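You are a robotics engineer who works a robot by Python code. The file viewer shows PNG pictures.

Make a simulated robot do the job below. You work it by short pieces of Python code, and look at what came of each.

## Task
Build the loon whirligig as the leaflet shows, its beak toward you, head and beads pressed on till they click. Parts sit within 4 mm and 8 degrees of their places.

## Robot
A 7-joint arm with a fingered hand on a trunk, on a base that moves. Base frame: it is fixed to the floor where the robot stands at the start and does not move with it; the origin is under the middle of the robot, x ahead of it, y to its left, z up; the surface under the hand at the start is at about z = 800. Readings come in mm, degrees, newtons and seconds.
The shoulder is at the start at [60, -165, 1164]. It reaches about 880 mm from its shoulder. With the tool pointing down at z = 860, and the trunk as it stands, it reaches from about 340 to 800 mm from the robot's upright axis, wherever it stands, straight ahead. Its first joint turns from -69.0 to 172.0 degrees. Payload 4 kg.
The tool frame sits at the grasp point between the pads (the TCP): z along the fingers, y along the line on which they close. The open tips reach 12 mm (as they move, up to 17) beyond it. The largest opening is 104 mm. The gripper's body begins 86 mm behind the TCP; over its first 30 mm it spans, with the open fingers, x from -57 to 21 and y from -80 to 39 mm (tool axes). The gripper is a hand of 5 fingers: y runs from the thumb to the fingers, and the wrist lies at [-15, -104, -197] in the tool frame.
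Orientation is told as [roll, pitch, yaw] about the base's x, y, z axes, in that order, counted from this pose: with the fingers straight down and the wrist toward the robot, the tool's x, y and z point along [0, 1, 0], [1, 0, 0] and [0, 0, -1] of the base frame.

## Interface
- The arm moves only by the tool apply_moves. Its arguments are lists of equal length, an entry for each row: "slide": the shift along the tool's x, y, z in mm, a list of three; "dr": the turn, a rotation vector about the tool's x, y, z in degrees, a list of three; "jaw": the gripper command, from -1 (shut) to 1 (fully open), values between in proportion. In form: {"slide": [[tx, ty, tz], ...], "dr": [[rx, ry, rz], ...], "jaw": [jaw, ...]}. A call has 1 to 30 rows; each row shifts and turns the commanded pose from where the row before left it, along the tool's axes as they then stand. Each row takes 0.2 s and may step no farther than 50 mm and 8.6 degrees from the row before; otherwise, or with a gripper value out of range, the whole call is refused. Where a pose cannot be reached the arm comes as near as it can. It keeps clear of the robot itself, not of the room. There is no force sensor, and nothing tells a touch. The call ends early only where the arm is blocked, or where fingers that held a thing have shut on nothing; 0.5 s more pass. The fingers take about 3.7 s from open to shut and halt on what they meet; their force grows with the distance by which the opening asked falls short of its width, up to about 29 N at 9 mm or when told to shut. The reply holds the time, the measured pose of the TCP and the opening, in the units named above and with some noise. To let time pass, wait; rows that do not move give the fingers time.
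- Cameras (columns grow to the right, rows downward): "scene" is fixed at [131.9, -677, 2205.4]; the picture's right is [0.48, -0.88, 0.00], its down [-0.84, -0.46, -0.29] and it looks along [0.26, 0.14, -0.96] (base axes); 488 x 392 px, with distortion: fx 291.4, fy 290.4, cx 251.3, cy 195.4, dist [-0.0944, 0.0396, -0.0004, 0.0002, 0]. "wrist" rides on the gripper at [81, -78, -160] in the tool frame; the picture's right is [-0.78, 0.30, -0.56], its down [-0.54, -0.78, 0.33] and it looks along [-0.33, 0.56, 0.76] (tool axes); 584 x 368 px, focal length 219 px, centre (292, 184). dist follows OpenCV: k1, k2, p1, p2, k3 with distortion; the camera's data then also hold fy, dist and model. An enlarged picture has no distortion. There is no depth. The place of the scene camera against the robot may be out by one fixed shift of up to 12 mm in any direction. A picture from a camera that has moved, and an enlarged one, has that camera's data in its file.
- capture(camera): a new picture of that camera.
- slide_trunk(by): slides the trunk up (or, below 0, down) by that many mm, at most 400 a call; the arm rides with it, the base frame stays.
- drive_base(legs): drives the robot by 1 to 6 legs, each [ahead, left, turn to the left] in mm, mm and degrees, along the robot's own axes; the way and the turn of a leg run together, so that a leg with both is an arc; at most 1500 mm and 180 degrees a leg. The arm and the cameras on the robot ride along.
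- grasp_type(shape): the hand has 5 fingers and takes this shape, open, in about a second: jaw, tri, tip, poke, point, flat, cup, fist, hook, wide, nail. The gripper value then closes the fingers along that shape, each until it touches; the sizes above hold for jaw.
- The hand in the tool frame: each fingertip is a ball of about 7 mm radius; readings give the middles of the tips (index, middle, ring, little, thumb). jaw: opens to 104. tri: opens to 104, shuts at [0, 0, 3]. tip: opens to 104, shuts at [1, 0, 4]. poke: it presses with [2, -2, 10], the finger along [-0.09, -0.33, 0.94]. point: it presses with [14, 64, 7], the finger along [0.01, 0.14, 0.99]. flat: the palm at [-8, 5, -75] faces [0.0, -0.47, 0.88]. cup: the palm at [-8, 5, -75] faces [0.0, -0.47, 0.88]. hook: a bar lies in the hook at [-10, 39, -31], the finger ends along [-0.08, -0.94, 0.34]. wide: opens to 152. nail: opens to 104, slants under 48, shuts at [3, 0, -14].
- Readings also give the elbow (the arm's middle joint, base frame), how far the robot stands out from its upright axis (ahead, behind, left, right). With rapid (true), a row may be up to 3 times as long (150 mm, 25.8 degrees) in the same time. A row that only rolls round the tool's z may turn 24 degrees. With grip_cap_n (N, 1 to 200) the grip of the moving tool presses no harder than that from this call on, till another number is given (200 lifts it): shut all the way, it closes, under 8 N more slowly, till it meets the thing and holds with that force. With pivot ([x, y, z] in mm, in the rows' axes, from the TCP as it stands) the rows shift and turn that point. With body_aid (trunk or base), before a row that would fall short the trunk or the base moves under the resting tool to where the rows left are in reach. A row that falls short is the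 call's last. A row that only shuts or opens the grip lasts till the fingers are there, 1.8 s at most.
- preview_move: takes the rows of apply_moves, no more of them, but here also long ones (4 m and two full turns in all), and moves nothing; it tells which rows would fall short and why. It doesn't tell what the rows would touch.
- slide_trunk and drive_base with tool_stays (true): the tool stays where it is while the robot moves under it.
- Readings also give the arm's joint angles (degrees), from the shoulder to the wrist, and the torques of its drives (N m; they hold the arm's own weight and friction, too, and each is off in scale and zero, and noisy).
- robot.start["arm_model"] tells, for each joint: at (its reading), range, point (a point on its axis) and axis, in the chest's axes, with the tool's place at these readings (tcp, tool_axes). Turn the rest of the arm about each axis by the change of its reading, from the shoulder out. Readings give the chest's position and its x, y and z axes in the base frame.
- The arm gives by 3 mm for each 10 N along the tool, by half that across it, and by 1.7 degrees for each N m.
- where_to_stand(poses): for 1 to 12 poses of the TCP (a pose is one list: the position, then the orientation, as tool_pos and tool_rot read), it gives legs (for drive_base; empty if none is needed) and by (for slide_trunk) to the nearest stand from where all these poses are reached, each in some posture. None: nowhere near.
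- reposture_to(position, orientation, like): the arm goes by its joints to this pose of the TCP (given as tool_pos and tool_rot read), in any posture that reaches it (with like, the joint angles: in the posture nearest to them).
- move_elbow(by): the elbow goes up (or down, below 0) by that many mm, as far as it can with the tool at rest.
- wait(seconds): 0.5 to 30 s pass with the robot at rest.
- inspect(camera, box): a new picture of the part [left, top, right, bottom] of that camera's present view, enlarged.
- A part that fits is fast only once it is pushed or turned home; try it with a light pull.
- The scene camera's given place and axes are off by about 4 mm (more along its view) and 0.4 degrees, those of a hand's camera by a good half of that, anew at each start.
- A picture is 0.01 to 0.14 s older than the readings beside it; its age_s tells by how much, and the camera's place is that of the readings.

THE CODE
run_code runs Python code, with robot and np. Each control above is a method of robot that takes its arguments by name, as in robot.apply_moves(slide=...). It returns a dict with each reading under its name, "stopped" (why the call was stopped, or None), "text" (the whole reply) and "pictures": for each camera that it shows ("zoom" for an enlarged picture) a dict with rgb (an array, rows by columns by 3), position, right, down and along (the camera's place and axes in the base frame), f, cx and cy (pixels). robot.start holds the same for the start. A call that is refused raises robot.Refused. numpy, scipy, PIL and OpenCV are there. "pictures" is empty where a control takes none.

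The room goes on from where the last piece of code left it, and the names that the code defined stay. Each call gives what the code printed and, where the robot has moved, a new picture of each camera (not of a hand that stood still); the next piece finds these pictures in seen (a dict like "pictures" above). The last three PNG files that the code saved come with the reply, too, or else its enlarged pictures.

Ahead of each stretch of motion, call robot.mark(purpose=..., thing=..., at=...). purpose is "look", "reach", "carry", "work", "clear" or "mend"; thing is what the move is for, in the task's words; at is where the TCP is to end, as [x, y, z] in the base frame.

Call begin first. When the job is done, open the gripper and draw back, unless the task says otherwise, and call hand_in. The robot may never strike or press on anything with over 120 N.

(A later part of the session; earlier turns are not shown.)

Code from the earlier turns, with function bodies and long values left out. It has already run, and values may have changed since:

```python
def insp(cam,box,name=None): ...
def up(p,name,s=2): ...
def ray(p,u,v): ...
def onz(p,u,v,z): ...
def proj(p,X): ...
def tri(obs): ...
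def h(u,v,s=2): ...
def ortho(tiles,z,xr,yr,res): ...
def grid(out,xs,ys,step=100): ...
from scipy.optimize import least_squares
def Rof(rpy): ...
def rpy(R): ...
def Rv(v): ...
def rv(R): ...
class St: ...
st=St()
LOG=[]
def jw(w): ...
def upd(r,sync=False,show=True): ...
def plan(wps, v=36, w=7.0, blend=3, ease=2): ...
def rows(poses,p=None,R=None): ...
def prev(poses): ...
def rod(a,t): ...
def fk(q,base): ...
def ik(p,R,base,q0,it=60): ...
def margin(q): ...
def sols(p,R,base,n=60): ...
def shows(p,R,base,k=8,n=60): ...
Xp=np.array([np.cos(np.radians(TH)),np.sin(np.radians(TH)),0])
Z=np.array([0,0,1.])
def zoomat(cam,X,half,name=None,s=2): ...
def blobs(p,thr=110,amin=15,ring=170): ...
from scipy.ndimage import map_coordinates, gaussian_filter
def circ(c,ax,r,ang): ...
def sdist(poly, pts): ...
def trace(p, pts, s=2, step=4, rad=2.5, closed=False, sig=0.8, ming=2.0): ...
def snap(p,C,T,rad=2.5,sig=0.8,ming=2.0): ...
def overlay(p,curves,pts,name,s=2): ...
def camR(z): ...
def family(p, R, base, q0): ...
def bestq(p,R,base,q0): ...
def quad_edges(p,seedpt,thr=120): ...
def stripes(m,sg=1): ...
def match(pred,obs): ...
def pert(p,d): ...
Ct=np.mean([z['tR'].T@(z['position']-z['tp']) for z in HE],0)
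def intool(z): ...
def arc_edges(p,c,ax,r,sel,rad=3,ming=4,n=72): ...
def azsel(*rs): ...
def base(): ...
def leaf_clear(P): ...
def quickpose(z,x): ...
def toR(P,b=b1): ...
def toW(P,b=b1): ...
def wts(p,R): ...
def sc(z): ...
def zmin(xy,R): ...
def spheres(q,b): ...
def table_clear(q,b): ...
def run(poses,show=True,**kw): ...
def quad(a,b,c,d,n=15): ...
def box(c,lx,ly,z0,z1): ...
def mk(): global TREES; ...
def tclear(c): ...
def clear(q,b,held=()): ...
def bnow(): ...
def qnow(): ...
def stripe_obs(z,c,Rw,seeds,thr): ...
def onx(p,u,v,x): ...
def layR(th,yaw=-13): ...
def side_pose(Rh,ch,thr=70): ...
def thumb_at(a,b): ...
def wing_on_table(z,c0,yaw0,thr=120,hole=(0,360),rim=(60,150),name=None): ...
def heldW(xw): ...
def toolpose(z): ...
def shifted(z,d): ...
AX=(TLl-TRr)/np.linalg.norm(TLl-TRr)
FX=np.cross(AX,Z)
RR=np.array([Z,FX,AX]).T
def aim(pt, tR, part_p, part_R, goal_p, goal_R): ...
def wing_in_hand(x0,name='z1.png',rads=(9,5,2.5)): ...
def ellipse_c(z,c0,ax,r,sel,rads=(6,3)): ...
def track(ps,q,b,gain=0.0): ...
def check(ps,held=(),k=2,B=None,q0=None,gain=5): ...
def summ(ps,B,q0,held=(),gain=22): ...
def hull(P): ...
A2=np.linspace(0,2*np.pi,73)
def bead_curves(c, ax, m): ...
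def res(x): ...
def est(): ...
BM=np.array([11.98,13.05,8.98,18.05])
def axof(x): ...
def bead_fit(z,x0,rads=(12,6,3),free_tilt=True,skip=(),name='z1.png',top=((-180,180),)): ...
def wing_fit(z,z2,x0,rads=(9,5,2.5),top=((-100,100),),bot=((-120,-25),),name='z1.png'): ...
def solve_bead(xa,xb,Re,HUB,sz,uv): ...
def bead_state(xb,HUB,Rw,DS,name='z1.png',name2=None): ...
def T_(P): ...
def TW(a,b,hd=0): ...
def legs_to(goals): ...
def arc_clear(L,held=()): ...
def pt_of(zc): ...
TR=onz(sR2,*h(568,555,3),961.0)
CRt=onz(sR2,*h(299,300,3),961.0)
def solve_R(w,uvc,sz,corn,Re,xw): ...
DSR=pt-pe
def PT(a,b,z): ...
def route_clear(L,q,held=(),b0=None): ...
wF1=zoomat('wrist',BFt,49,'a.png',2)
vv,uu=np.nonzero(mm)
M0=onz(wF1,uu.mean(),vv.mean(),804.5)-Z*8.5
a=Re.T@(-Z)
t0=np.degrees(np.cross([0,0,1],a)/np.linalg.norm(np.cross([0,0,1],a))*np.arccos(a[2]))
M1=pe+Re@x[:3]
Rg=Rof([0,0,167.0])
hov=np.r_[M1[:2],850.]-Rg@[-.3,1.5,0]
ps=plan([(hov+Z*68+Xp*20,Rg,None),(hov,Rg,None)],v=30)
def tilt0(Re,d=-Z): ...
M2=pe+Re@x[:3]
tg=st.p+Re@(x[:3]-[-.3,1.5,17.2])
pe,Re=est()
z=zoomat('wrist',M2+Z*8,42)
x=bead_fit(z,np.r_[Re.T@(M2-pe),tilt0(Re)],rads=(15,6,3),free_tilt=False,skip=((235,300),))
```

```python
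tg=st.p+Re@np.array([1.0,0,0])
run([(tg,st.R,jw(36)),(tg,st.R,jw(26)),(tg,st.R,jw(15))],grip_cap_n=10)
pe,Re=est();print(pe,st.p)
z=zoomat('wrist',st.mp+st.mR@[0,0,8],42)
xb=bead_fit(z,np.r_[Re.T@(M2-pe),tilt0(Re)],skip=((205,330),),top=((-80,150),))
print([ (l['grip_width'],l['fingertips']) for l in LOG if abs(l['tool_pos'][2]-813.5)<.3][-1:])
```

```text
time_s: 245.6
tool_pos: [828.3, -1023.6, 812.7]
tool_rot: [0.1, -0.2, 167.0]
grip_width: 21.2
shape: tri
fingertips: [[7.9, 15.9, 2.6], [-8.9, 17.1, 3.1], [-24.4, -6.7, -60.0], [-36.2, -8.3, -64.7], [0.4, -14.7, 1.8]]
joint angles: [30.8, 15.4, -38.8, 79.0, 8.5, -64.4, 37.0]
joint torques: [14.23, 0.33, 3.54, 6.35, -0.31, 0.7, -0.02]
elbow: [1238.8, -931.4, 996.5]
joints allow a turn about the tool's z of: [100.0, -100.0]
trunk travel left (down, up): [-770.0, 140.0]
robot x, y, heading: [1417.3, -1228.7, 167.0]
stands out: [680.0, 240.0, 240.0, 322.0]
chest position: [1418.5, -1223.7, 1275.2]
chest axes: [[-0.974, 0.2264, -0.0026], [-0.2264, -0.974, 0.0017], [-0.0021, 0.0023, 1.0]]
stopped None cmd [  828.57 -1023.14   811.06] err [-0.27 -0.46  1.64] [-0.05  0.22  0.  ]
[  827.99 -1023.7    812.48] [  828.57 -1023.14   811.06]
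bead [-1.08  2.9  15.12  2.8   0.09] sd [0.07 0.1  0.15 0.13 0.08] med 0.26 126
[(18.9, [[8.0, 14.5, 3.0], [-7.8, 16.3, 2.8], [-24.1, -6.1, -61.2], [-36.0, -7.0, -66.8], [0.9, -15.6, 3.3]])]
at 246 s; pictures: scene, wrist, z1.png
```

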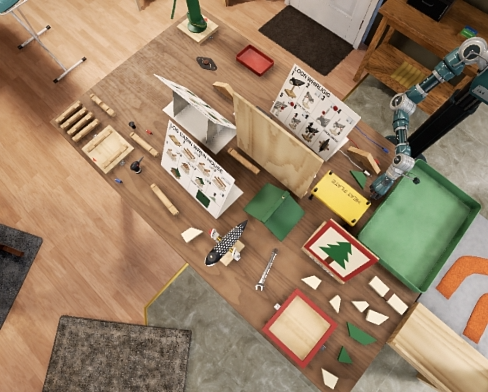

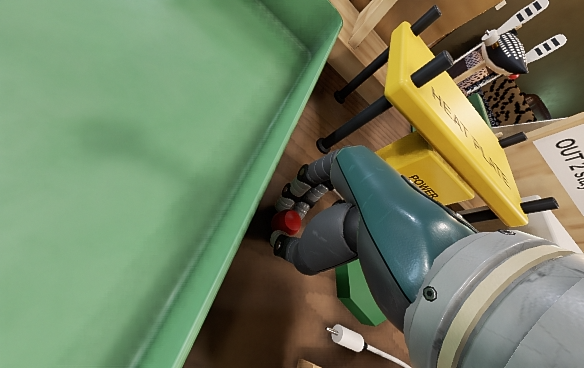

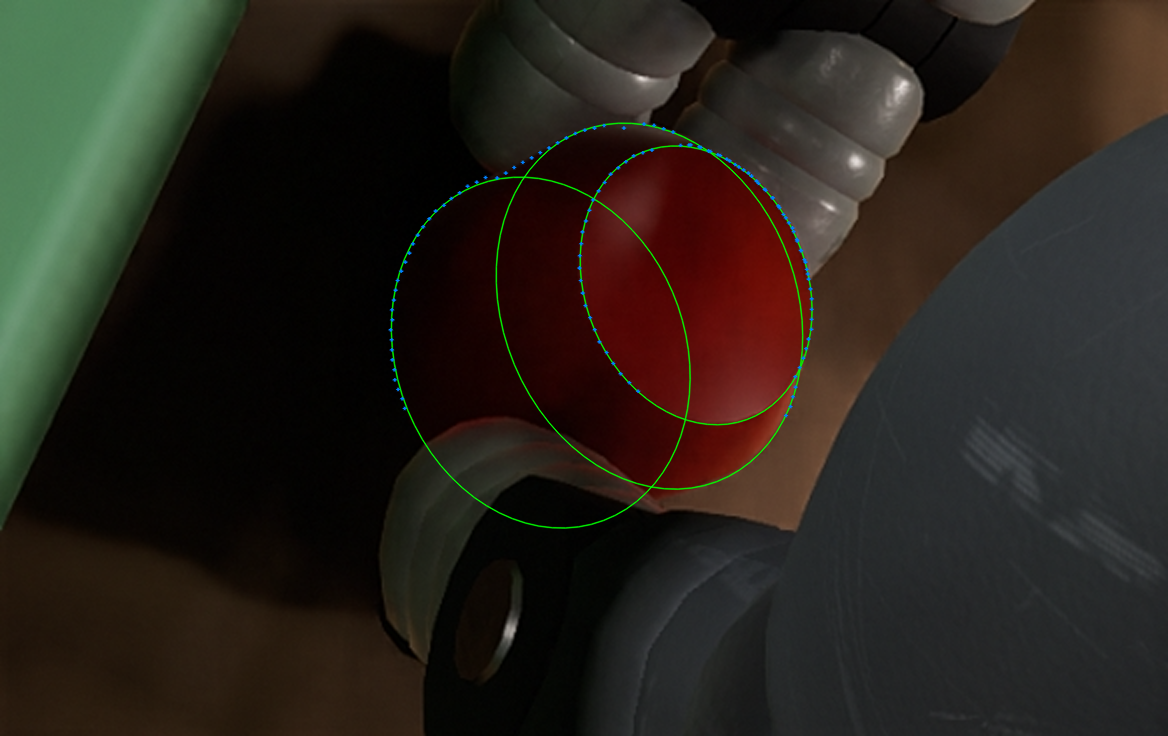

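```python
HUBR=CRt-22.1*AX-0.7*Z
robot.mark(purpose='carry',thing='right bead',at=[float(v) for v in HUBR-AX*18])
B=bnow();pT=toW([450,-70,955],B);RT=Rof([0,-20,B[2]])
ps=plan([(st.p+Z*110+Xp*8,None,None),(pT,RT,None)],v=30,ease=3)
HB=[([0,2,8],14)]
summ(ps,B,qnow(),HB)
run(ps)
z=zoomat('wrist',st.mp+st.mR@[0,0,8],42)
xb=bead_fit(z,xb,skip=((205,330),),top=((-80,150),))
G3=[TW(1850,-540,-180),TW(1890,930,-180),TW(1600,1180,-180)]
route_clear(legs_to(G3),qnow(),HB)
```

```text
13 rows; margin 10 err 0.0 ['hand:tray 30', 'arm:gableR 106', 'held:table 34'] end [ 13.  36. -46. 134. -12. -81.  57.]
time_s: 248.8
tool_pos: [996.1, -1054.7, 956.8]
tool_rot: [0.2, -19.9, 167.2]
grip_width: 19.4
shape: tri
fingertips: [[9.2, 15.6, 2.7], [-8.9, 17.1, 3.1], [-24.9, -4.3, -65.9], [-37.4, -5.4, -71.6], [0.4, -14.7, 1.8]]
joint angles: [9.3, 31.2, -41.2, 134.3, -13.0, -80.6, 50.6]
joint torques: [7.36, 2.7, 3.55, 5.54, -0.62, 0.62, -0.03]
elbow: [1374.8, -881.4, 985.3]
joints allow a turn about the tool's z of: [80.0, -310.0]
trunk travel left (down, up): [-770.0, 140.0]
robot x, y, heading: [1417.3, -1228.7, 167.0]
stands out: [499.0, 240.0, 240.0, 409.0]
chest position: [1422.1, -1224.8, 1274.1]
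chest axes: [[-0.974, 0.2264, -0.0013], [-0.2264, -0.974, 0.0022], [-0.0008, 0.0024, 1.0]]
stopped None cmd [  996.03 -1053.63   955.  ] err [ 0.07 -1.07  1.8 ] [-0.21 -0.06  0.35]
bead [-1.08  2.85 15.84  2.46  0.92] sd [0.08 0.1  0.15 0.12 0.08] med 0.28 130
[-191.4, -339.1, -0.4] ['hand:gableR 90', 'arm:tray 204', 'held:gableR 86'] [(1721, -765), (1769, -681), (1818, -596), (1850, -540)]
[-29.7, -1470.2, 0.0] ['hand:pump 109', 'arm:pump 258', 'held:redtray 127'] [(1861, -150), (1870, 210), (1880, 570), (1890, 930)]
[291.7, -248.0, 0.0] ['hand:pump 204', 'arm:pump 301', 'held:pump 225'] [(1793, 1013), (1721, 1076), (1648, 1138), (1600, 1180)]
at 249 s; pictures: scene, wrist, z1.png
```

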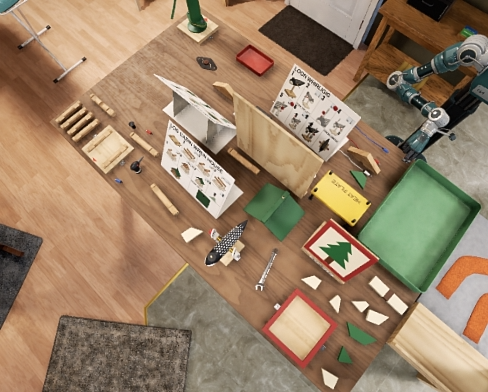

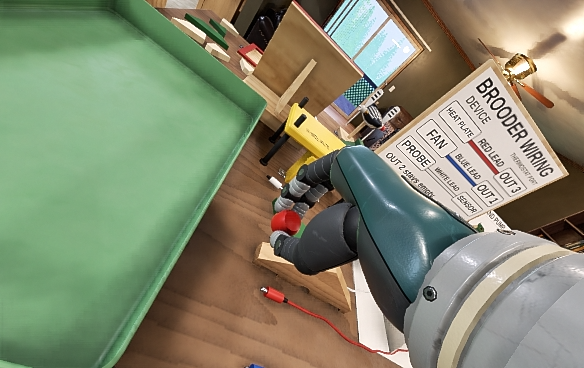

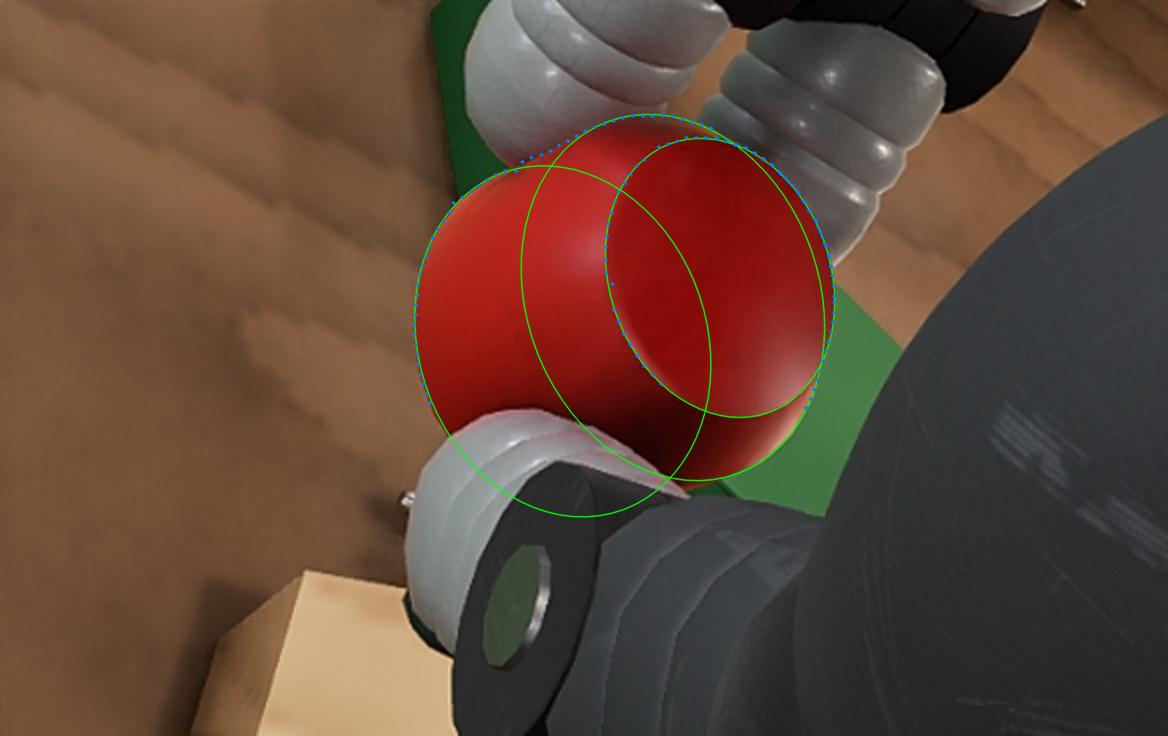

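```python
r=upd(robot.drive_base(legs=legs_to(G3)),sync=True,show=False)
print(r['stopped'],r['grip_width'],T_(np.r_[base()[:2],0]),base())
G4=[TW(150,1180,-180),TW(-190,835,-90),TW(-190,-300,-90)]
route_clear(legs_to(G4),qnow(),HB)
z=zoomat('wrist',st.mp+st.mR@[0,0,8],42)
xb=bead_fit(z,xb,skip=((205,330),),top=((-80,150),),name=None)
```

```text
None 18.5 [1587. 1215.    0.] [1819.9  827.3  167.1]
[1437.1, 39.2, -0.5] ['hand:pump 309', 'arm:pump 384', 'held:pump 419'] [(1220, 1205), (853, 1196), (486, 1187), (150, 1180)]
[538.0, 7.7, 90.0] ['hand:table 407', 'arm:table 475', 'held:table 435'] [(-3, 1143), (-102, 1066), (-168, 959), (-190, 835)]
[1135.0, 7.9, 0.0] ['hand:loon 382', 'arm:loon 460', 'held:table 435'] [(-190, 528), (-190, 252), (-190, -24), (-190, -300)]
bead [-1.71  2.85 16.42  2.29  0.18] sd [0.06 0.09 0.14 0.15 0.09] med 0.28 126
at 262 s; pictures: scene, wrist, 590_zoom.png
```

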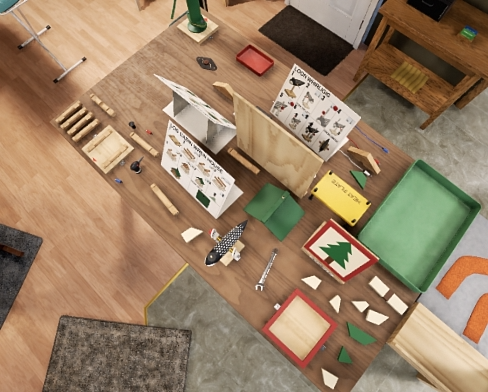

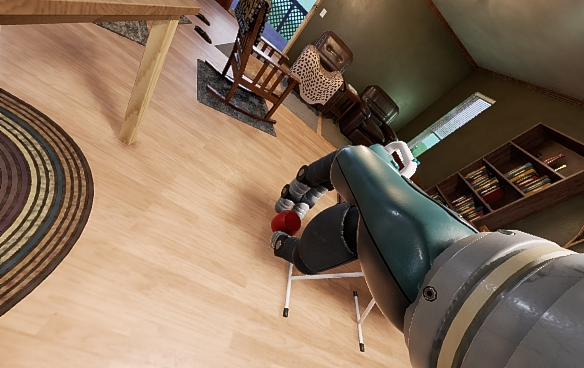

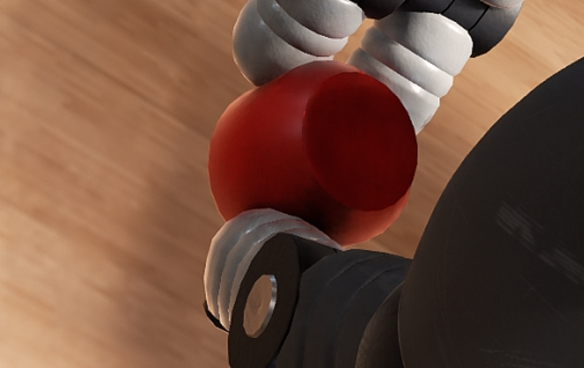

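```python
for l in LOG[-4:]: print(l['time_s'],l['grip_width'],l['fingertips'])
zz=intool(z)
for c in ([-1.08,2.9,15.12,2.8,0.09],[-1.08,2.85,15.84,2.46,0.92],xb):
    c=np.array(c);mid_=c[:3]-axof(c)*9;d=mid_-Ct;print(np.round(mid_,2),np.round(proj(zz,mid_),1),round(np.linalg.norm(d),2))
print('px per mm',z['f']/np.linalg.norm(d))
for i in range(2):
    z=zoomat('wrist',st.mp+st.mR@[0,0,8],42);xb=bead_fit(z,xb,skip=((205,330),),top=((-80,150),))
```

```text
243.4 45.4 [[9.7, 29.2, 4.7], [-8.7, 30.6, 4.1], [-24.7, -7.1, -54.9], [-36.2, -7.9, -62.0], [0.1, -32.0, 3.5]]
245.6 21.2 [[7.9, 15.9, 2.6], [-8.9, 17.1, 3.1], [-24.4, -6.7, -60.0], [-36.2, -8.3, -64.7], [0.4, -14.7, 1.8]]
248.8 19.4 [[9.2, 15.6, 2.7], [-8.9, 17.1, 3.1], [-24.9, -4.3, -65.9], [-37.4, -5.4, -71.6], [0.4, -14.7, 1.8]]
262.3 18.5 [[8.8, 15.5, 4.2], [-9.5, 16.3, 3.3], [-24.9, -4.3, -65.9], [-37.4, -5.4, -71.6], [0.4, -14.7, 1.8]]
[-1.09  3.34  6.13] [323.1 151.2] 202.56
[-1.22  3.24  6.85] [320.6 153.4] 203.16
[-1.74  3.21  7.43] [321.2 156.3] 203.83
px per mm 7.463889277847369
bead [-1.72  2.85 16.43  2.29  0.18] sd [0.06 0.09 0.13 0.15 0.09] med 0.29 127
bead [-1.71  2.86 16.44  2.26  0.2 ] sd [0.06 0.09 0.14 0.14 0.1 ] med 0.27 127
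at 262 s; pictures: z1.png
```

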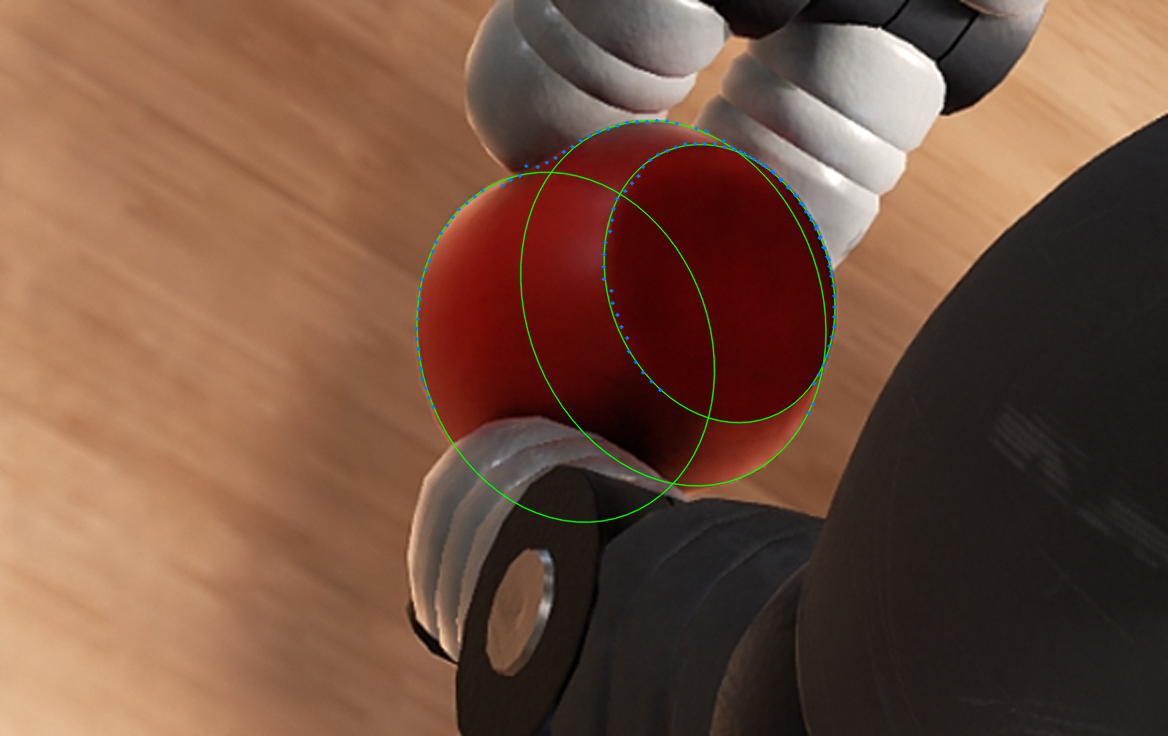

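```python
r=upd(robot.drive_base(legs=legs_to(G4)),sync=True,show=False)
print(r['stopped'],r['grip_width'],r['fingertips'],T_(np.r_[base()[:2],0]),base())
route_clear(legs_to([TW(-60,-450,-35)]),qnow(),HB)
z=zoomat('wrist',st.mp+st.mR@[0,0,8],42)
xb=bead_fit(z,xb,skip=((205,330),),top=((-80,150),))
```

```text
None 17.3 [[8.9, 14.2, 2.7], [-9.3, 15.6, 3.7], [-26.0, -5.1, -65.2], [-37.4, -5.4, -71.6], [0.9, -14.6, 3.2]] [-184. -278.    0.] [-241.8 -229.6 -103.2]
[217.7, 32.9, 54.8] ['hand:table 138', 'arm:wingR 219', 'held:table 135'] [(-165, -341), (-129, -396), (-97, -427), (-60, -450)]
bead [-1.85  2.73 16.65  2.2   1.39] sd [0.08 0.11 0.16 0.16 0.09] med 0.32 120
at 282 s; pictures: scene, wrist, z1.png
```

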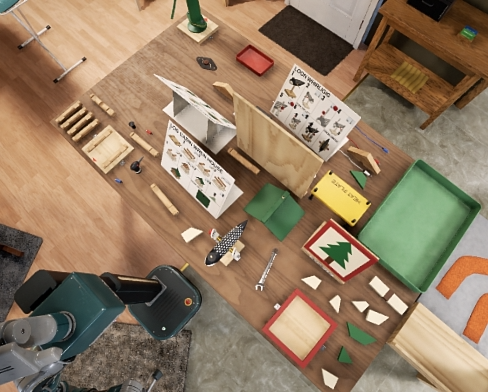

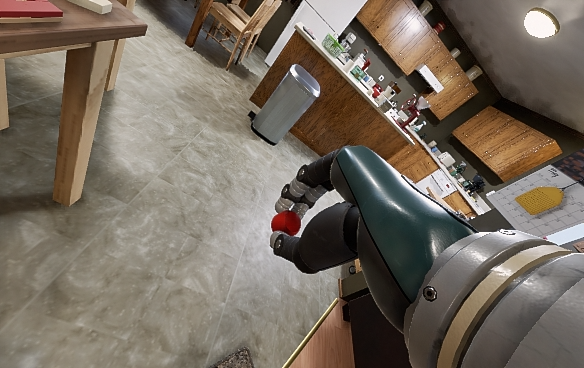

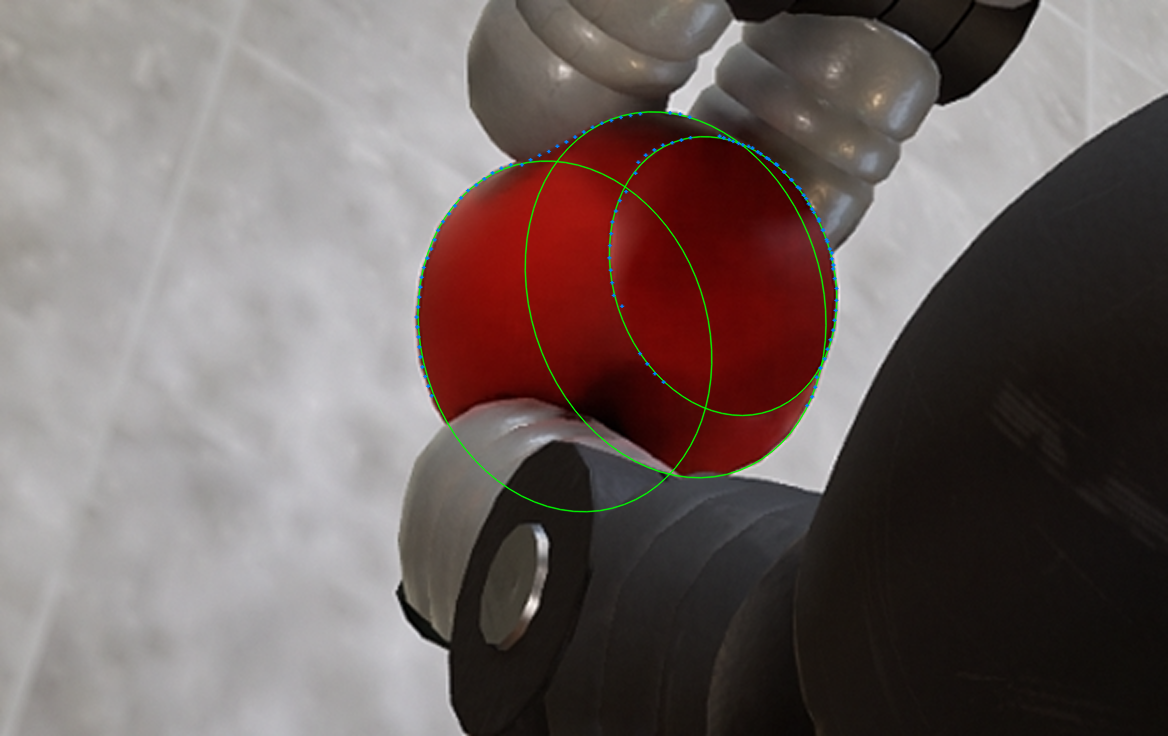

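```python
r=upd(robot.drive_base(legs=legs_to([TW(-60,-450,-35)])),sync=True,show=False)
print(r['stopped'],r['grip_width'],r['fingertips'],T_(np.r_[base()[:2],0]),base())
z=zoomat('wrist',st.mp+st.mR@[0,0,8],42)
xb=bead_fit(z,xb,skip=((205,330),),top=((-80,150),))
print([(l['time_s'],l['grip_width']) for l in LOG if 'grip_width' in l and 10<l['grip_width']<22])
Rn=RR@Rv([xb[3],xb[4],0]).T
pn=TR-AX*16-Rn@xb[:3]+np.array([3,5.5,-2])
print(pn,rpy(Rn))
ps=plan([(pn-AX*60,Rn@Rv(rv(Rn.T@st.R)*.08),None),(pn,Rn,None)],v=24,w=6,ease=3)
check(ps,HB,gain=22)
```

```text
None 17.3 [[8.9, 14.2, 2.7], [-9.3, 15.6, 3.7], [-26.0, -5.1, -65.2], [-37.4, -5.4, -71.6], [0.9, -14.6, 3.2]] [ -56. -444.    0.] [-154.3 -420.3  -47.2]
bead [-1.81  2.72 16.57  1.94  1.26] sd [0.08 0.11 0.16 0.13 0.09] med 0.31 125
[(14.3, 19.8), (18.0, 19.1), (20.2, 19.1), (43.4, 18.5), (48.7, 18.5), (50.7, 18.5), (55.8, 18.4), (57.4, 18.4), (69.8, 20.5), (71.4, 19.2), (76.1, 19.3), (78.0, 18.7), (79.7, 18.5), (81.9, 18.7), (82.5, 18.9), (96.7, 13.4), (99.8, 18.9), (101.3, 19.1), (108.3, 17.7), (110.4, 17.6), (111.9, 19.4), (113.1, 16.1), (114.2, 16.8), (245.6, 21.2), (248.8, 19.4), (262.3, 18.5), (281.9, 17.3), (284.9, 17.3)]
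[ 202.62 -604.86  961.18] [ 88.74  -0.02 -15.57]
0 [ 102. -801.  958.] [  8.  33. -40. 135. -11. -79.  51.] 0.0 elbow [-318. -736.  988.] hand:wingR 120 | arm:wingR 203 | held:table 141
2 [ 109. -790.  958.] [  8.  34. -37. 135.  -2. -76.  52.] 0.0 elbow [-323. -741.  993.] hand:wingR 131 | arm:wingR 214 | held:table 141
4 [ 121. -772.  959.] [  9.  36. -34. 134.  12. -69.  54.] 0.0 elbow [-332. -752. 1002.] hand:table 145 | arm:wingR 231 | held:table 142
6 [ 132. -754.  959.] [  9.  39. -33. 131.  26. -60.  54.] 0.0 elbow [-339. -762. 1012.] hand:table 145 | arm:table 244 | held:table 143
8 [ 143. -735.  960.] [ 11.  41. -34. 127.  40. -51.  52.] 0.0 elbow [-343. -772. 1020.] hand:table 146 | arm:table 233 | held:table 144
10 [ 155. -717.  960.] [ 13.  42. -37. 121.  56. -42.  45.] 0.0 elbow [-341. -781. 1027.] hand:axle 130 | arm:table 214 | held:axle 129
12 [ 166. -699.  960.] [ 16.  42. -41. 114.  77. -36.  32.] 0.0 elbow [-331. -787. 1028.] hand:axle 109 | arm:table 189 | held:axle 107
14 [ 177. -681.  961.] [ 15.  37. -40. 107.  97. -38.  16.] 0.0 elbow [-313. -774. 1011.] hand:axle 88 | arm:table 156 | held:axle 85
16 [ 189. -657.  961.] [ 13.  30. -38. 100. 108. -44.   6.] 0.0 elbow [-289. -746.  986.] hand:axle 62 | arm:table 124 | held:axle 58
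18 [ 198. -622.  961.] [ 11.  24. -38.  97. 110. -46.   3.] 0.0 elbow [-272. -719.  969.] hand:axle 26 | arm:table 102 | held:axle 22
20 [ 203. -605.  961.] [ 10.  21. -38.  97. 111. -47.   2.] 0.0 elbow [-265. -706.  963.] hand:axle 8 | arm:table 94 | held:axle 4
at 285 s; pictures: scene, wrist, z1.png
```

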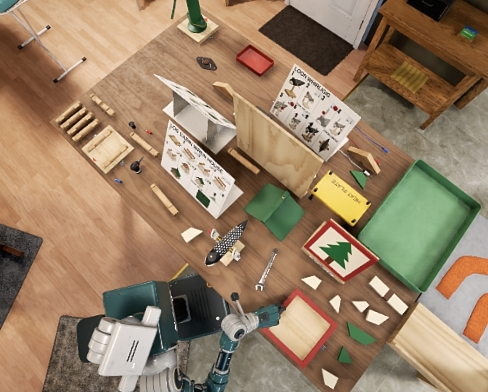

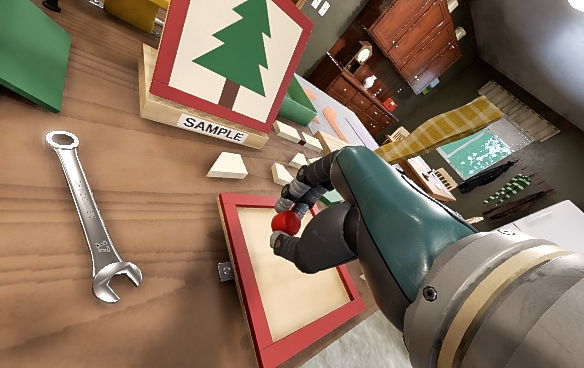

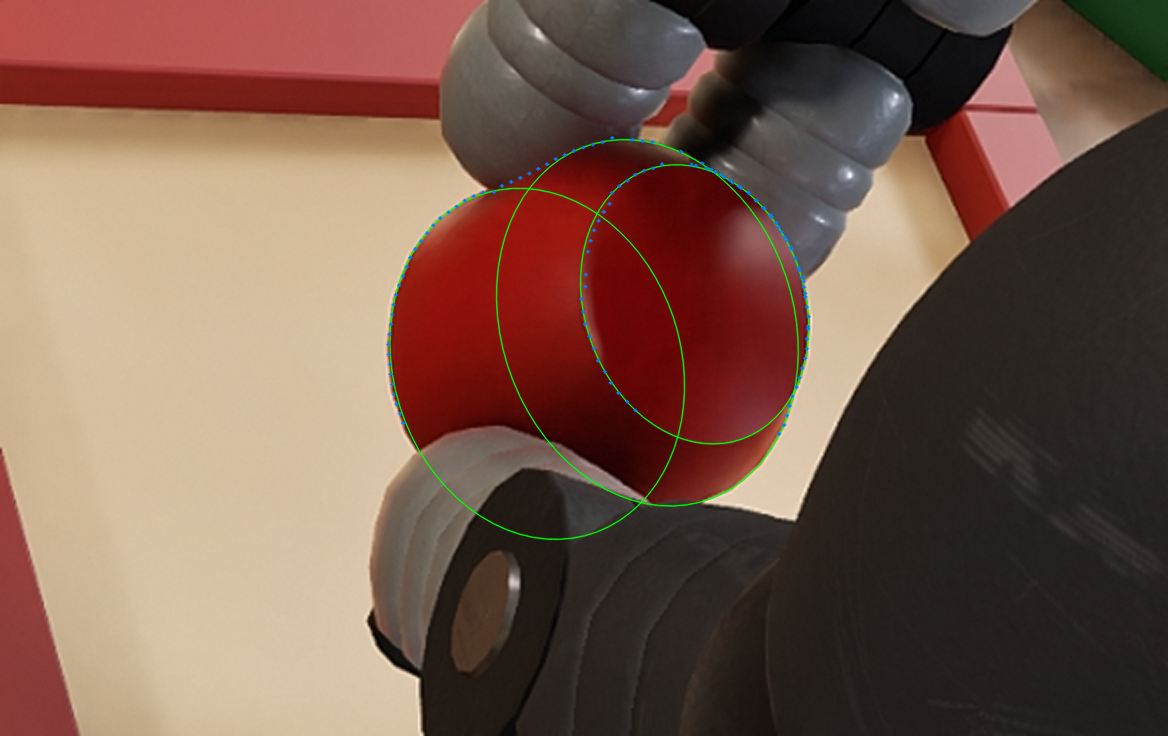

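```python
robot.mark(purpose='carry',thing='right bead',at=[float(v) for v in pn+AX*26])
run(ps)
xb,xa=bead_state(xb,HUBR,RR,DSR,name='z1.png',name2='z2.png')
sz=zoomat('scene',TR+[-10,-2,0],41,'z3.png',2)
```

```text
time_s: 290.2
tool_pos: [203.4, -605.1, 959.7]
tool_rot: [88.8, -0.3, -15.7]
grip_width: 18.1
shape: tri
fingertips: [[9.2, 14.3, 4.4], [-9.3, 15.6, 3.7], [-25.2, -4.5, -63.4], [-36.7, -6.3, -69.1], [-0.1, -15.0, 2.7]]
joint angles: [8.1, 18.6, -34.6, 96.4, 106.9, -50.0, 2.6]
joint torques: [7.42, -0.1, 2.33, 7.12, 0.95, 0.18, -0.07]
elbow: [-263.9, -687.3, 955.4]
joints allow a turn about the tool's z of: [190.0, -110.0]
trunk travel left (down, up): [-769.0, 141.0]
robot x, y, heading: [-154.6, -420.2, -47.2]
stands out: [460.0, 240.0, 240.0, 337.0]
chest position: [-151.1, -424.7, 1275.6]
chest axes: [[0.6777, -0.7354, -0.0034], [0.7354, 0.6777, -0.0005], [0.0027, -0.0021, 1.0]]
stopped None cmd [ 202.62 -604.86  961.18] err [ 0.78 -0.24 -1.48] [-0.02 -0.28 -0.13]
bead [-2.19  2.33 16.22  3.51 -0.81] sd [0.07 0.09 0.15 0.12 0.07] med 0.25 124
wing [ 1.46 -1.08 46.39  1.92  1.33  0.41] rms 0.68 106
bead mouth in the hub-face frame [ -2.92   2.41 -30.35] wing turn [-0.16  0.16  0.15]
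at 290 s; pictures: scene, wrist, z1.png, z2.png, z3.png
```

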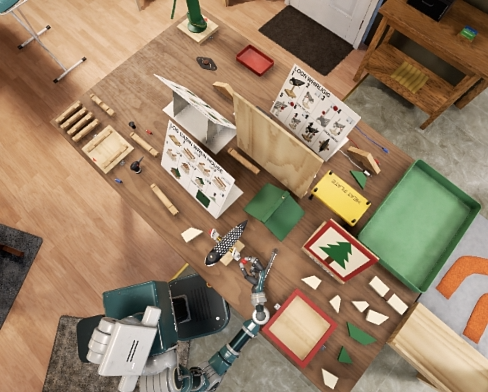

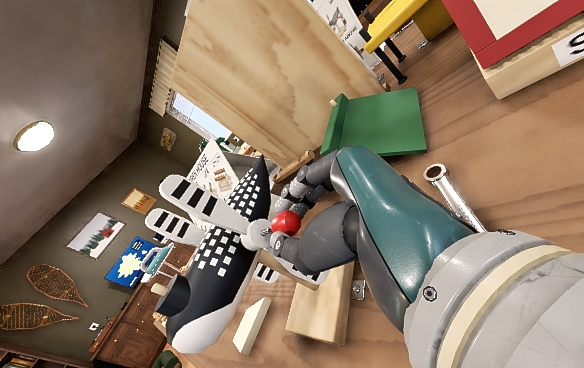

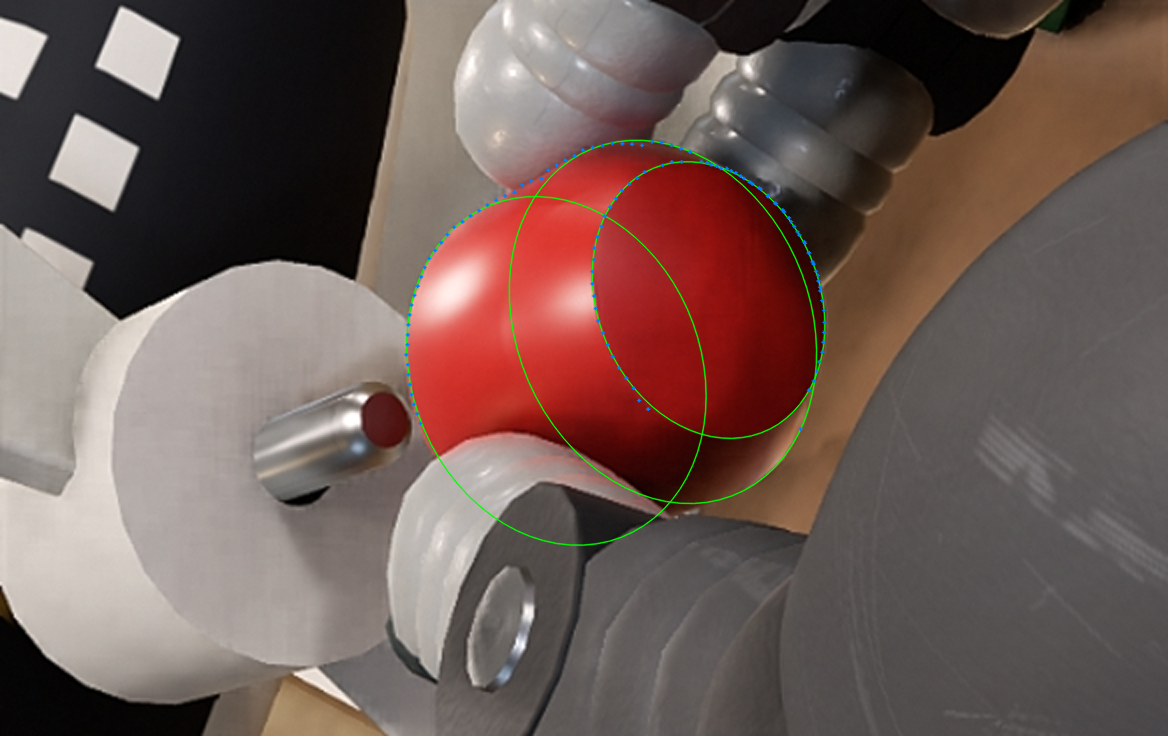

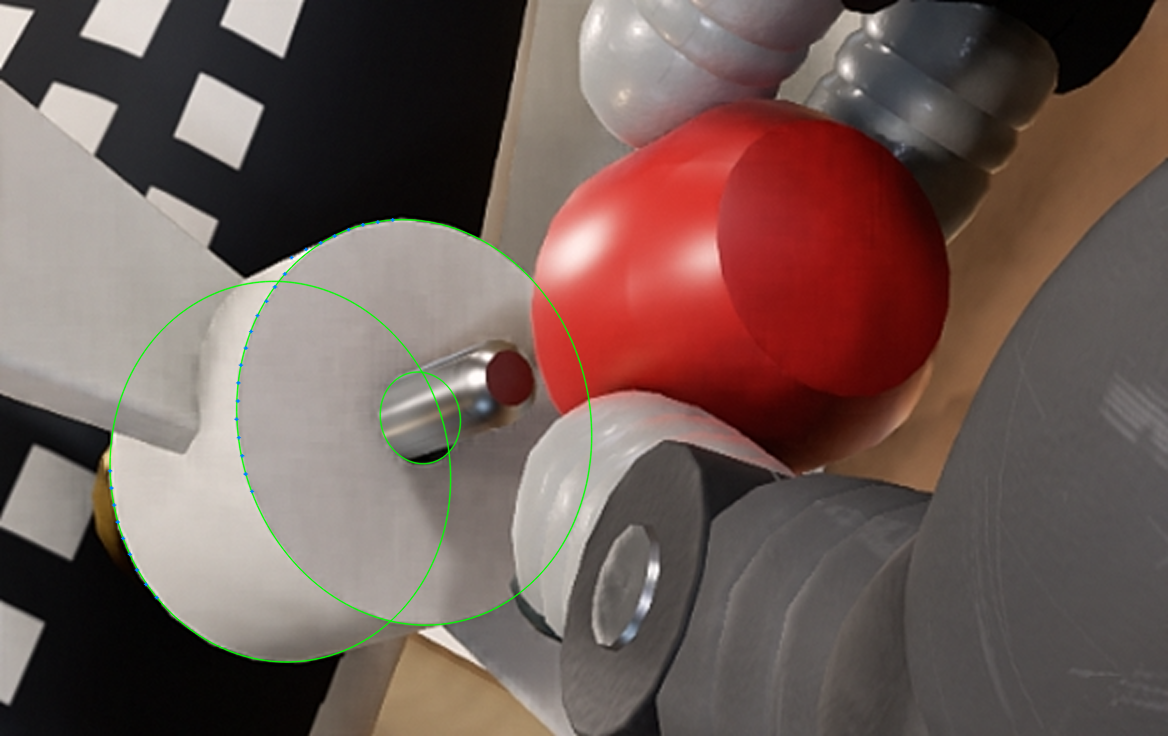

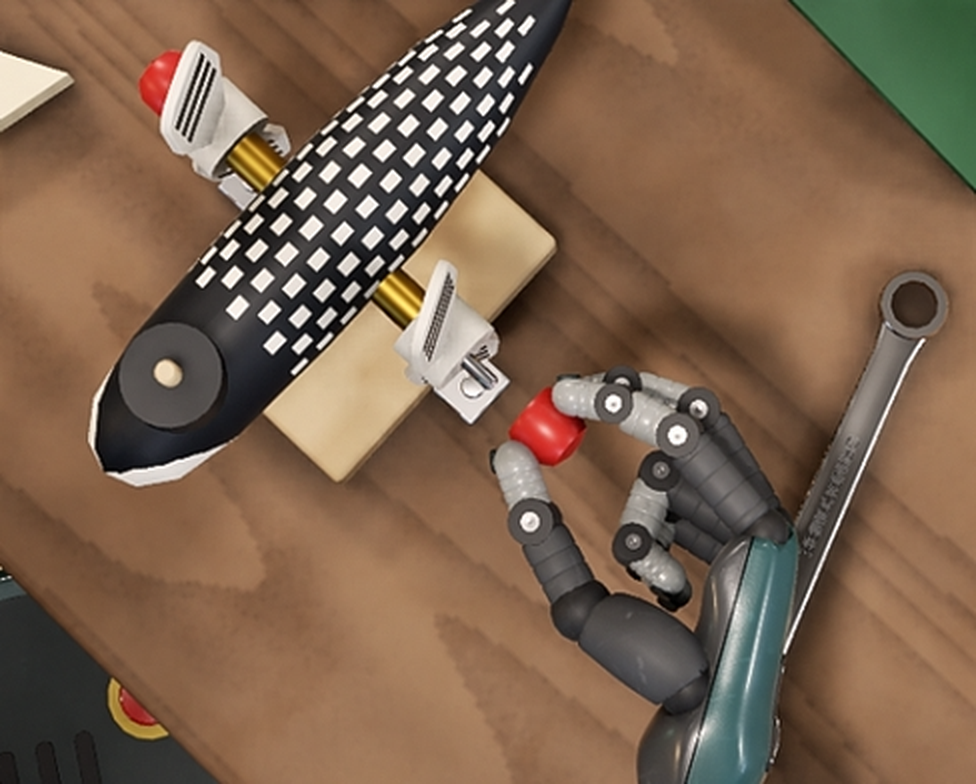

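```python
def crop_overlay(p,curves,pts,X,half,name,s=8):
    u,v=np.round(proj(p,X)).astype(int);q=dict(p);q['rgb']=np.ascontiguousarray(p['rgb'][v-half:v+half,u-half:u+half]);q['cx']=p['cx']-(u-half);q['cy']=p['cy']-(v-half)
    overlay(q,curves,[np.array(e)-[u-half,v-half] for e in pts],name,s)
def bead_scene(sz,c,ax,name='z3.png'):
    z=sc(sz);rgb=z['rgb'].astype(float);red=np.clip((rgb[...,0]-rgb[...,1])/(rgb[...,0]+rgb[...,1]+25),0,.6)
    c=np.array(c,float)
    for rad in (5,2.5,1.8):
        H=hull(proj(z,np.vstack(bead_curves(c,ax,BM))))
        t=np.r_[0,np.cumsum(np.linalg.norm(np.diff(H,axis=0),axis=1))];tt=np.arange(0,t[-1]-1,1.5)
        P=np.stack([np.interp(tt,t,H[:,i]) for i in (0,1)],1);T=np.stack([np.interp(tt+.5,t,H[:,i]) for i in (0,1)],1)-P
        e=snap(z,P,T,rad,.6,6);n=e-H.mean(0);n/=np.linalg.norm(n,axis=1)[:,None]
        ins=map_coordinates(red,(e-2*n)[:,::-1].T,order=1);outs=map_coordinates(red,(e+3*n)[:,::-1].T,order=1)
        e=e[(ins>.4)&(outs>.1)&(outs<.3)]
        s=least_squares(lambda y:sdist(hull(proj(z,np.vstack(bead_curves(c+y[0]*FX+y[1]*AX,ax,BM)))),e)-y[2],[0,0,0],loss='soft_l1',f_scale=.3,bounds=([-9,-9,-.4],[9,9,.4]))
        c=c+s.x[0]*FX+s.x[1]*AX
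    print('scene fit',len(e),np.abs(s.fun).mean().round(2),s.x[2].round(2))
    crop_overlay(z,bead_curves(c,ax,BM)+[circ(TR,AX,2.5,A2),circ(HUBR,AX,15,A2),np.array([TR,CRt])],[e],(c+TR)/2,55,name)
    return c
rel=Rv(xa[3:]).T@(xb[:3]-xa[:3]);pe,Re=est();axw=Re@axof(xb)
c0=HUBR+RR@rel;c1=bead_scene(sz,c0,axw)
print(RR.T@(c1-HUBR),rel,'axis',RR.T@axw*57.3,'scene ray',RR.T@((c0-sc(sz)['position'])/np.linalg.norm(c0-sc(sz)['position'])))
# the axle's tip as the hand camera sees it
z2=zoomat('wrist',st.mp+st.mR@[0,0,25],42);zt=intool(z2)
tip0=xa[:3]+Rv(xa[3:])@(RR.T@(TR-HUBR));print(RR.T@(TR-HUBR))
crop_overlay(zt,[circ(tip0,Rv(xa[3:])[:,2],2,A2)],[],tip0,50,'z2.png')
```

```text
scene fit 34 0.42 -0.4
[ -2.92   2.29 -28.89] [ -2.92   2.41 -30.35] axis [-1.99 -1.42 57.25] scene ray [-1.    0.04  0.07]
[  0.7   -0.18 -13.43]
at 290 s; pictures: z3.png, z2.png
```

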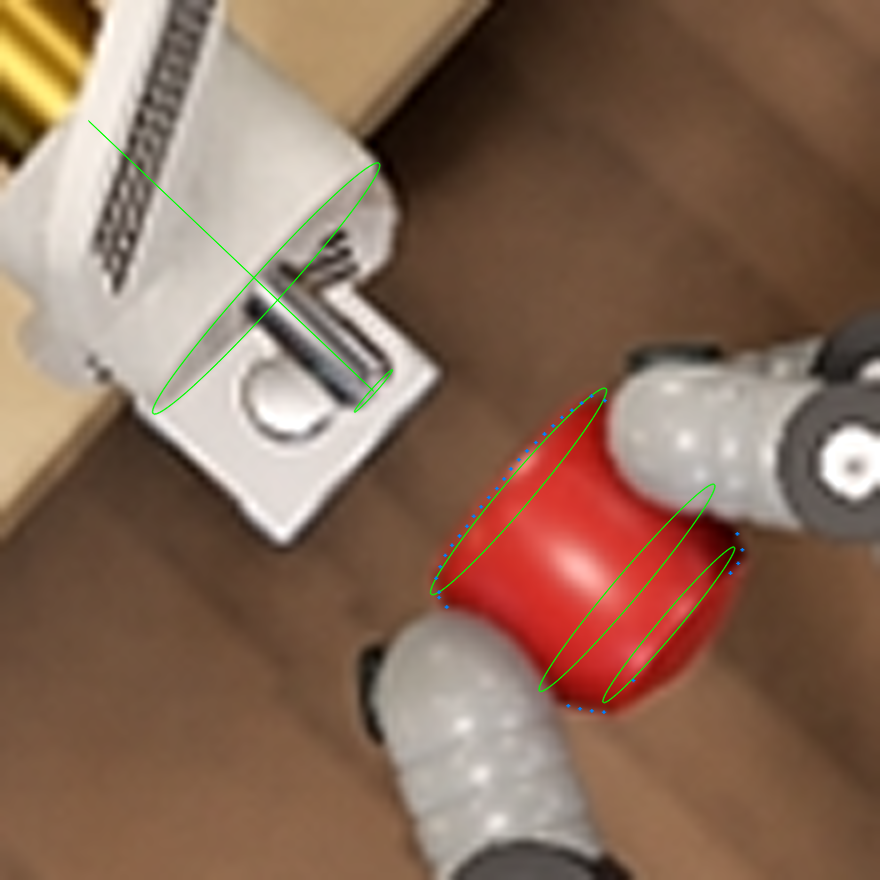

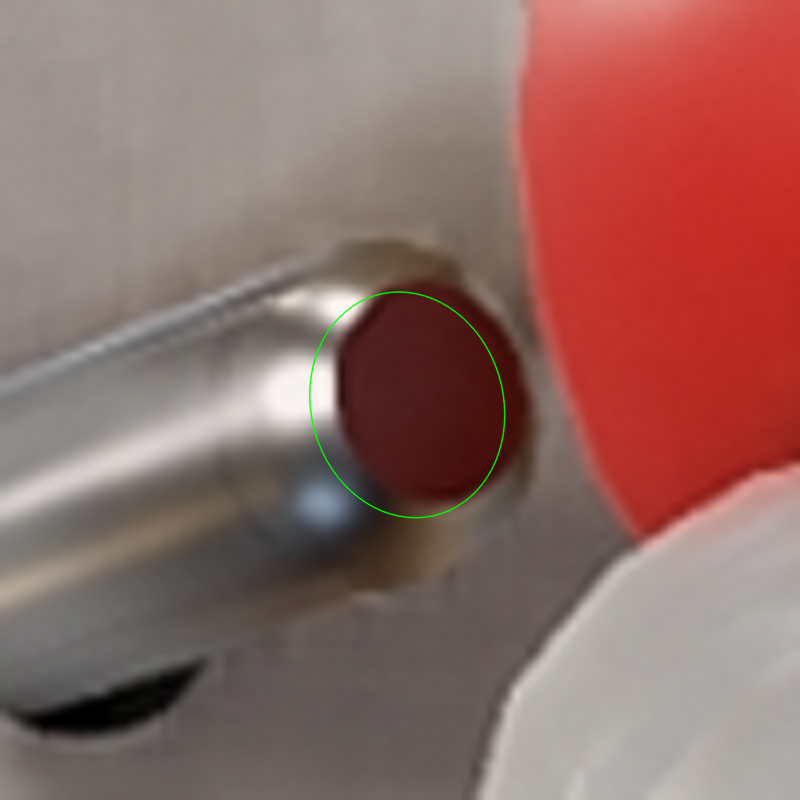

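```python
u0=np.round(proj(zt,tip0)).astype(int)-50
uvt=np.array(h(433,391,8))+u0
o,dt=ray(zt,*uvt);d1=np.linalg.norm(tip0-Ct);tipt=Ct+dt*d1
Rw_t=Rv(xa[3:])
print('tip in the hub frame',Rw_t.T@(tipt-xa[:3]))
relw=Rw_t.T@(xb[:3]-tipt);db=Rw_t.T@(xb[:3]-Ct)/np.linalg.norm(xb[:3]-Ct)
print('mouth - tip, hand camera',relw,'ray',db,'scene',RR.T@(c1-TR))
for s_ in (-.5,0,.5,1): print(s_,relw+s_*db)
for ft in ([2.3,.5],[3.5,-.8]):
    x_=bead_fit(zoomat('wrist',st.mp+st.mR@[0,0,8],42),np.r_[xb[:3],ft],free_tilt=False,skip=((205,310),),top=((-180,180),),name=None);print(Rw_t.T@(x_[:3]-tipt))
x_=bead_fit(zoomat('wrist',st.mp+st.mR@[0,0,8],42),xb,skip=((205,310),),top=((-180,180),),rads=(5,3,2));print(Rw_t.T@(x_[:3]-tipt))
```

```text
tip in the hub frame [  0.44   0.16 -13.7 ]
mouth - tip, hand camera [ -3.36   2.25 -16.65] ray [-0.41  0.41  0.81] scene [ -3.62   2.47 -15.46]
-0.5 [ -3.16   2.04 -17.06]
0 [ -3.36   2.25 -16.65]
0.5 [ -3.57   2.45 -16.25]
1 [ -3.77   2.66 -15.84]
bead [-2.18  2.32 16.2   3.51 -0.81] sd [0.05 0.07 0.1  0.1  0.07] med 0.24 158
[ -3.35   2.24 -16.67]
bead [-2.17  2.31 16.18  3.5  -0.8 ] sd [0.05 0.05 0.09 0.01 0.01] med 0.23 161
[ -3.34   2.23 -16.68]
bead [-2.18  2.33 16.21  3.49 -0.81] sd [0.05 0.07 0.1  0.1  0.07] med 0.22 156
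[ -3.36   2.25 -16.66]
at 290 s; pictures: z1.png
```

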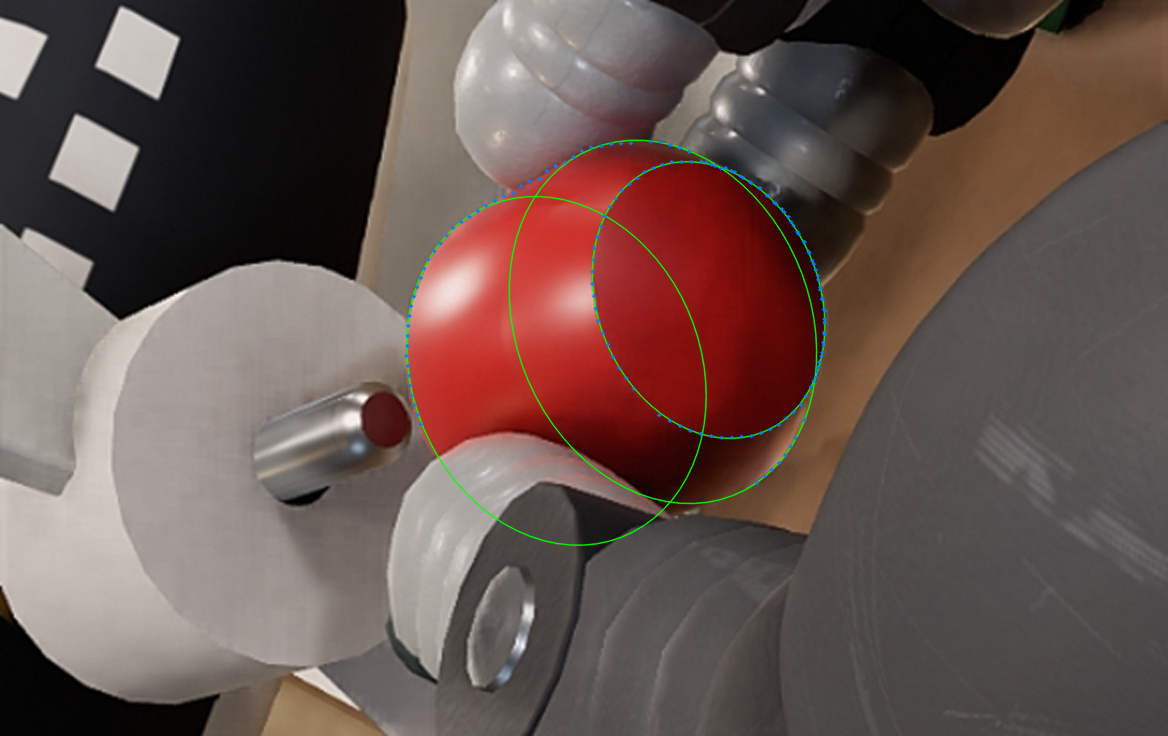

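```python
BI=np.array([-.73,.13,14.27])
def bead_cmd(xb,xa,zgoal,rot=True):
    pe,Re=est();rel=Rv(xa[3:]).T@(xb[:3]-xa[:3])+BI
    axw=Re@axof(xb);dR=Rv(np.degrees(np.cross(axw,RR[:,2]))) if rot else np.eye(3)
    m=Re@xb[:3]
    return st.p+RR@(np.array([0,0,zgoal])-rel)+m-dR@m,dR@st.R
p_,R_=bead_cmd(xb,xa,-3)
print(p_-st.p,rpy(R_))
run(plan([(p_,R_,None)],v=6),show=False);print(st.mp-st.p,st.r['grip_width'])
xb,xa=bead_state(xb,HUBR,RR,DSR,name='z1.png',name2='z2.png')
rel=Rv(xa[3:]).T@(xb[:3]-xa[:3]);pe,Re=est();axw=Re@axof(xb);print('mouth - tip',rel+BI,'axis',RR.T@axw*57.3)
sz=zoomat('scene',TR+[-10,-2,0],41);c1=bead_scene(sz,TR+RR@(rel+BI),axw);print('scene',RR.T@(c1-TR))
```

```text
[ 0.23 13.41  3.09] [ 90.73   0.07 -16.99]
[ 0.05 -0.44 -2.47] 18.0
bead [-1.91  2.41 15.84  3.65  0.5 ] sd [0.1  0.12 0.19 0.13 0.09] med 0.36 130
wing [-3.03  1.71 33.22  3.06 -0.21  0.31] rms 0.68 106
bead mouth in the hub-face frame [  1.06  -0.23 -17.4 ] wing turn [-0.14  0.2   0.18]
mouth - tip [ 0.33 -0.1  -3.13] axis [ 0.9  -0.45 57.29]
scene fit 14 0.41 -0.4
scene [ 0.33  0.06 -3.78]
at 292 s; pictures: scene, wrist, z1.png, z2.png, z3.png
```

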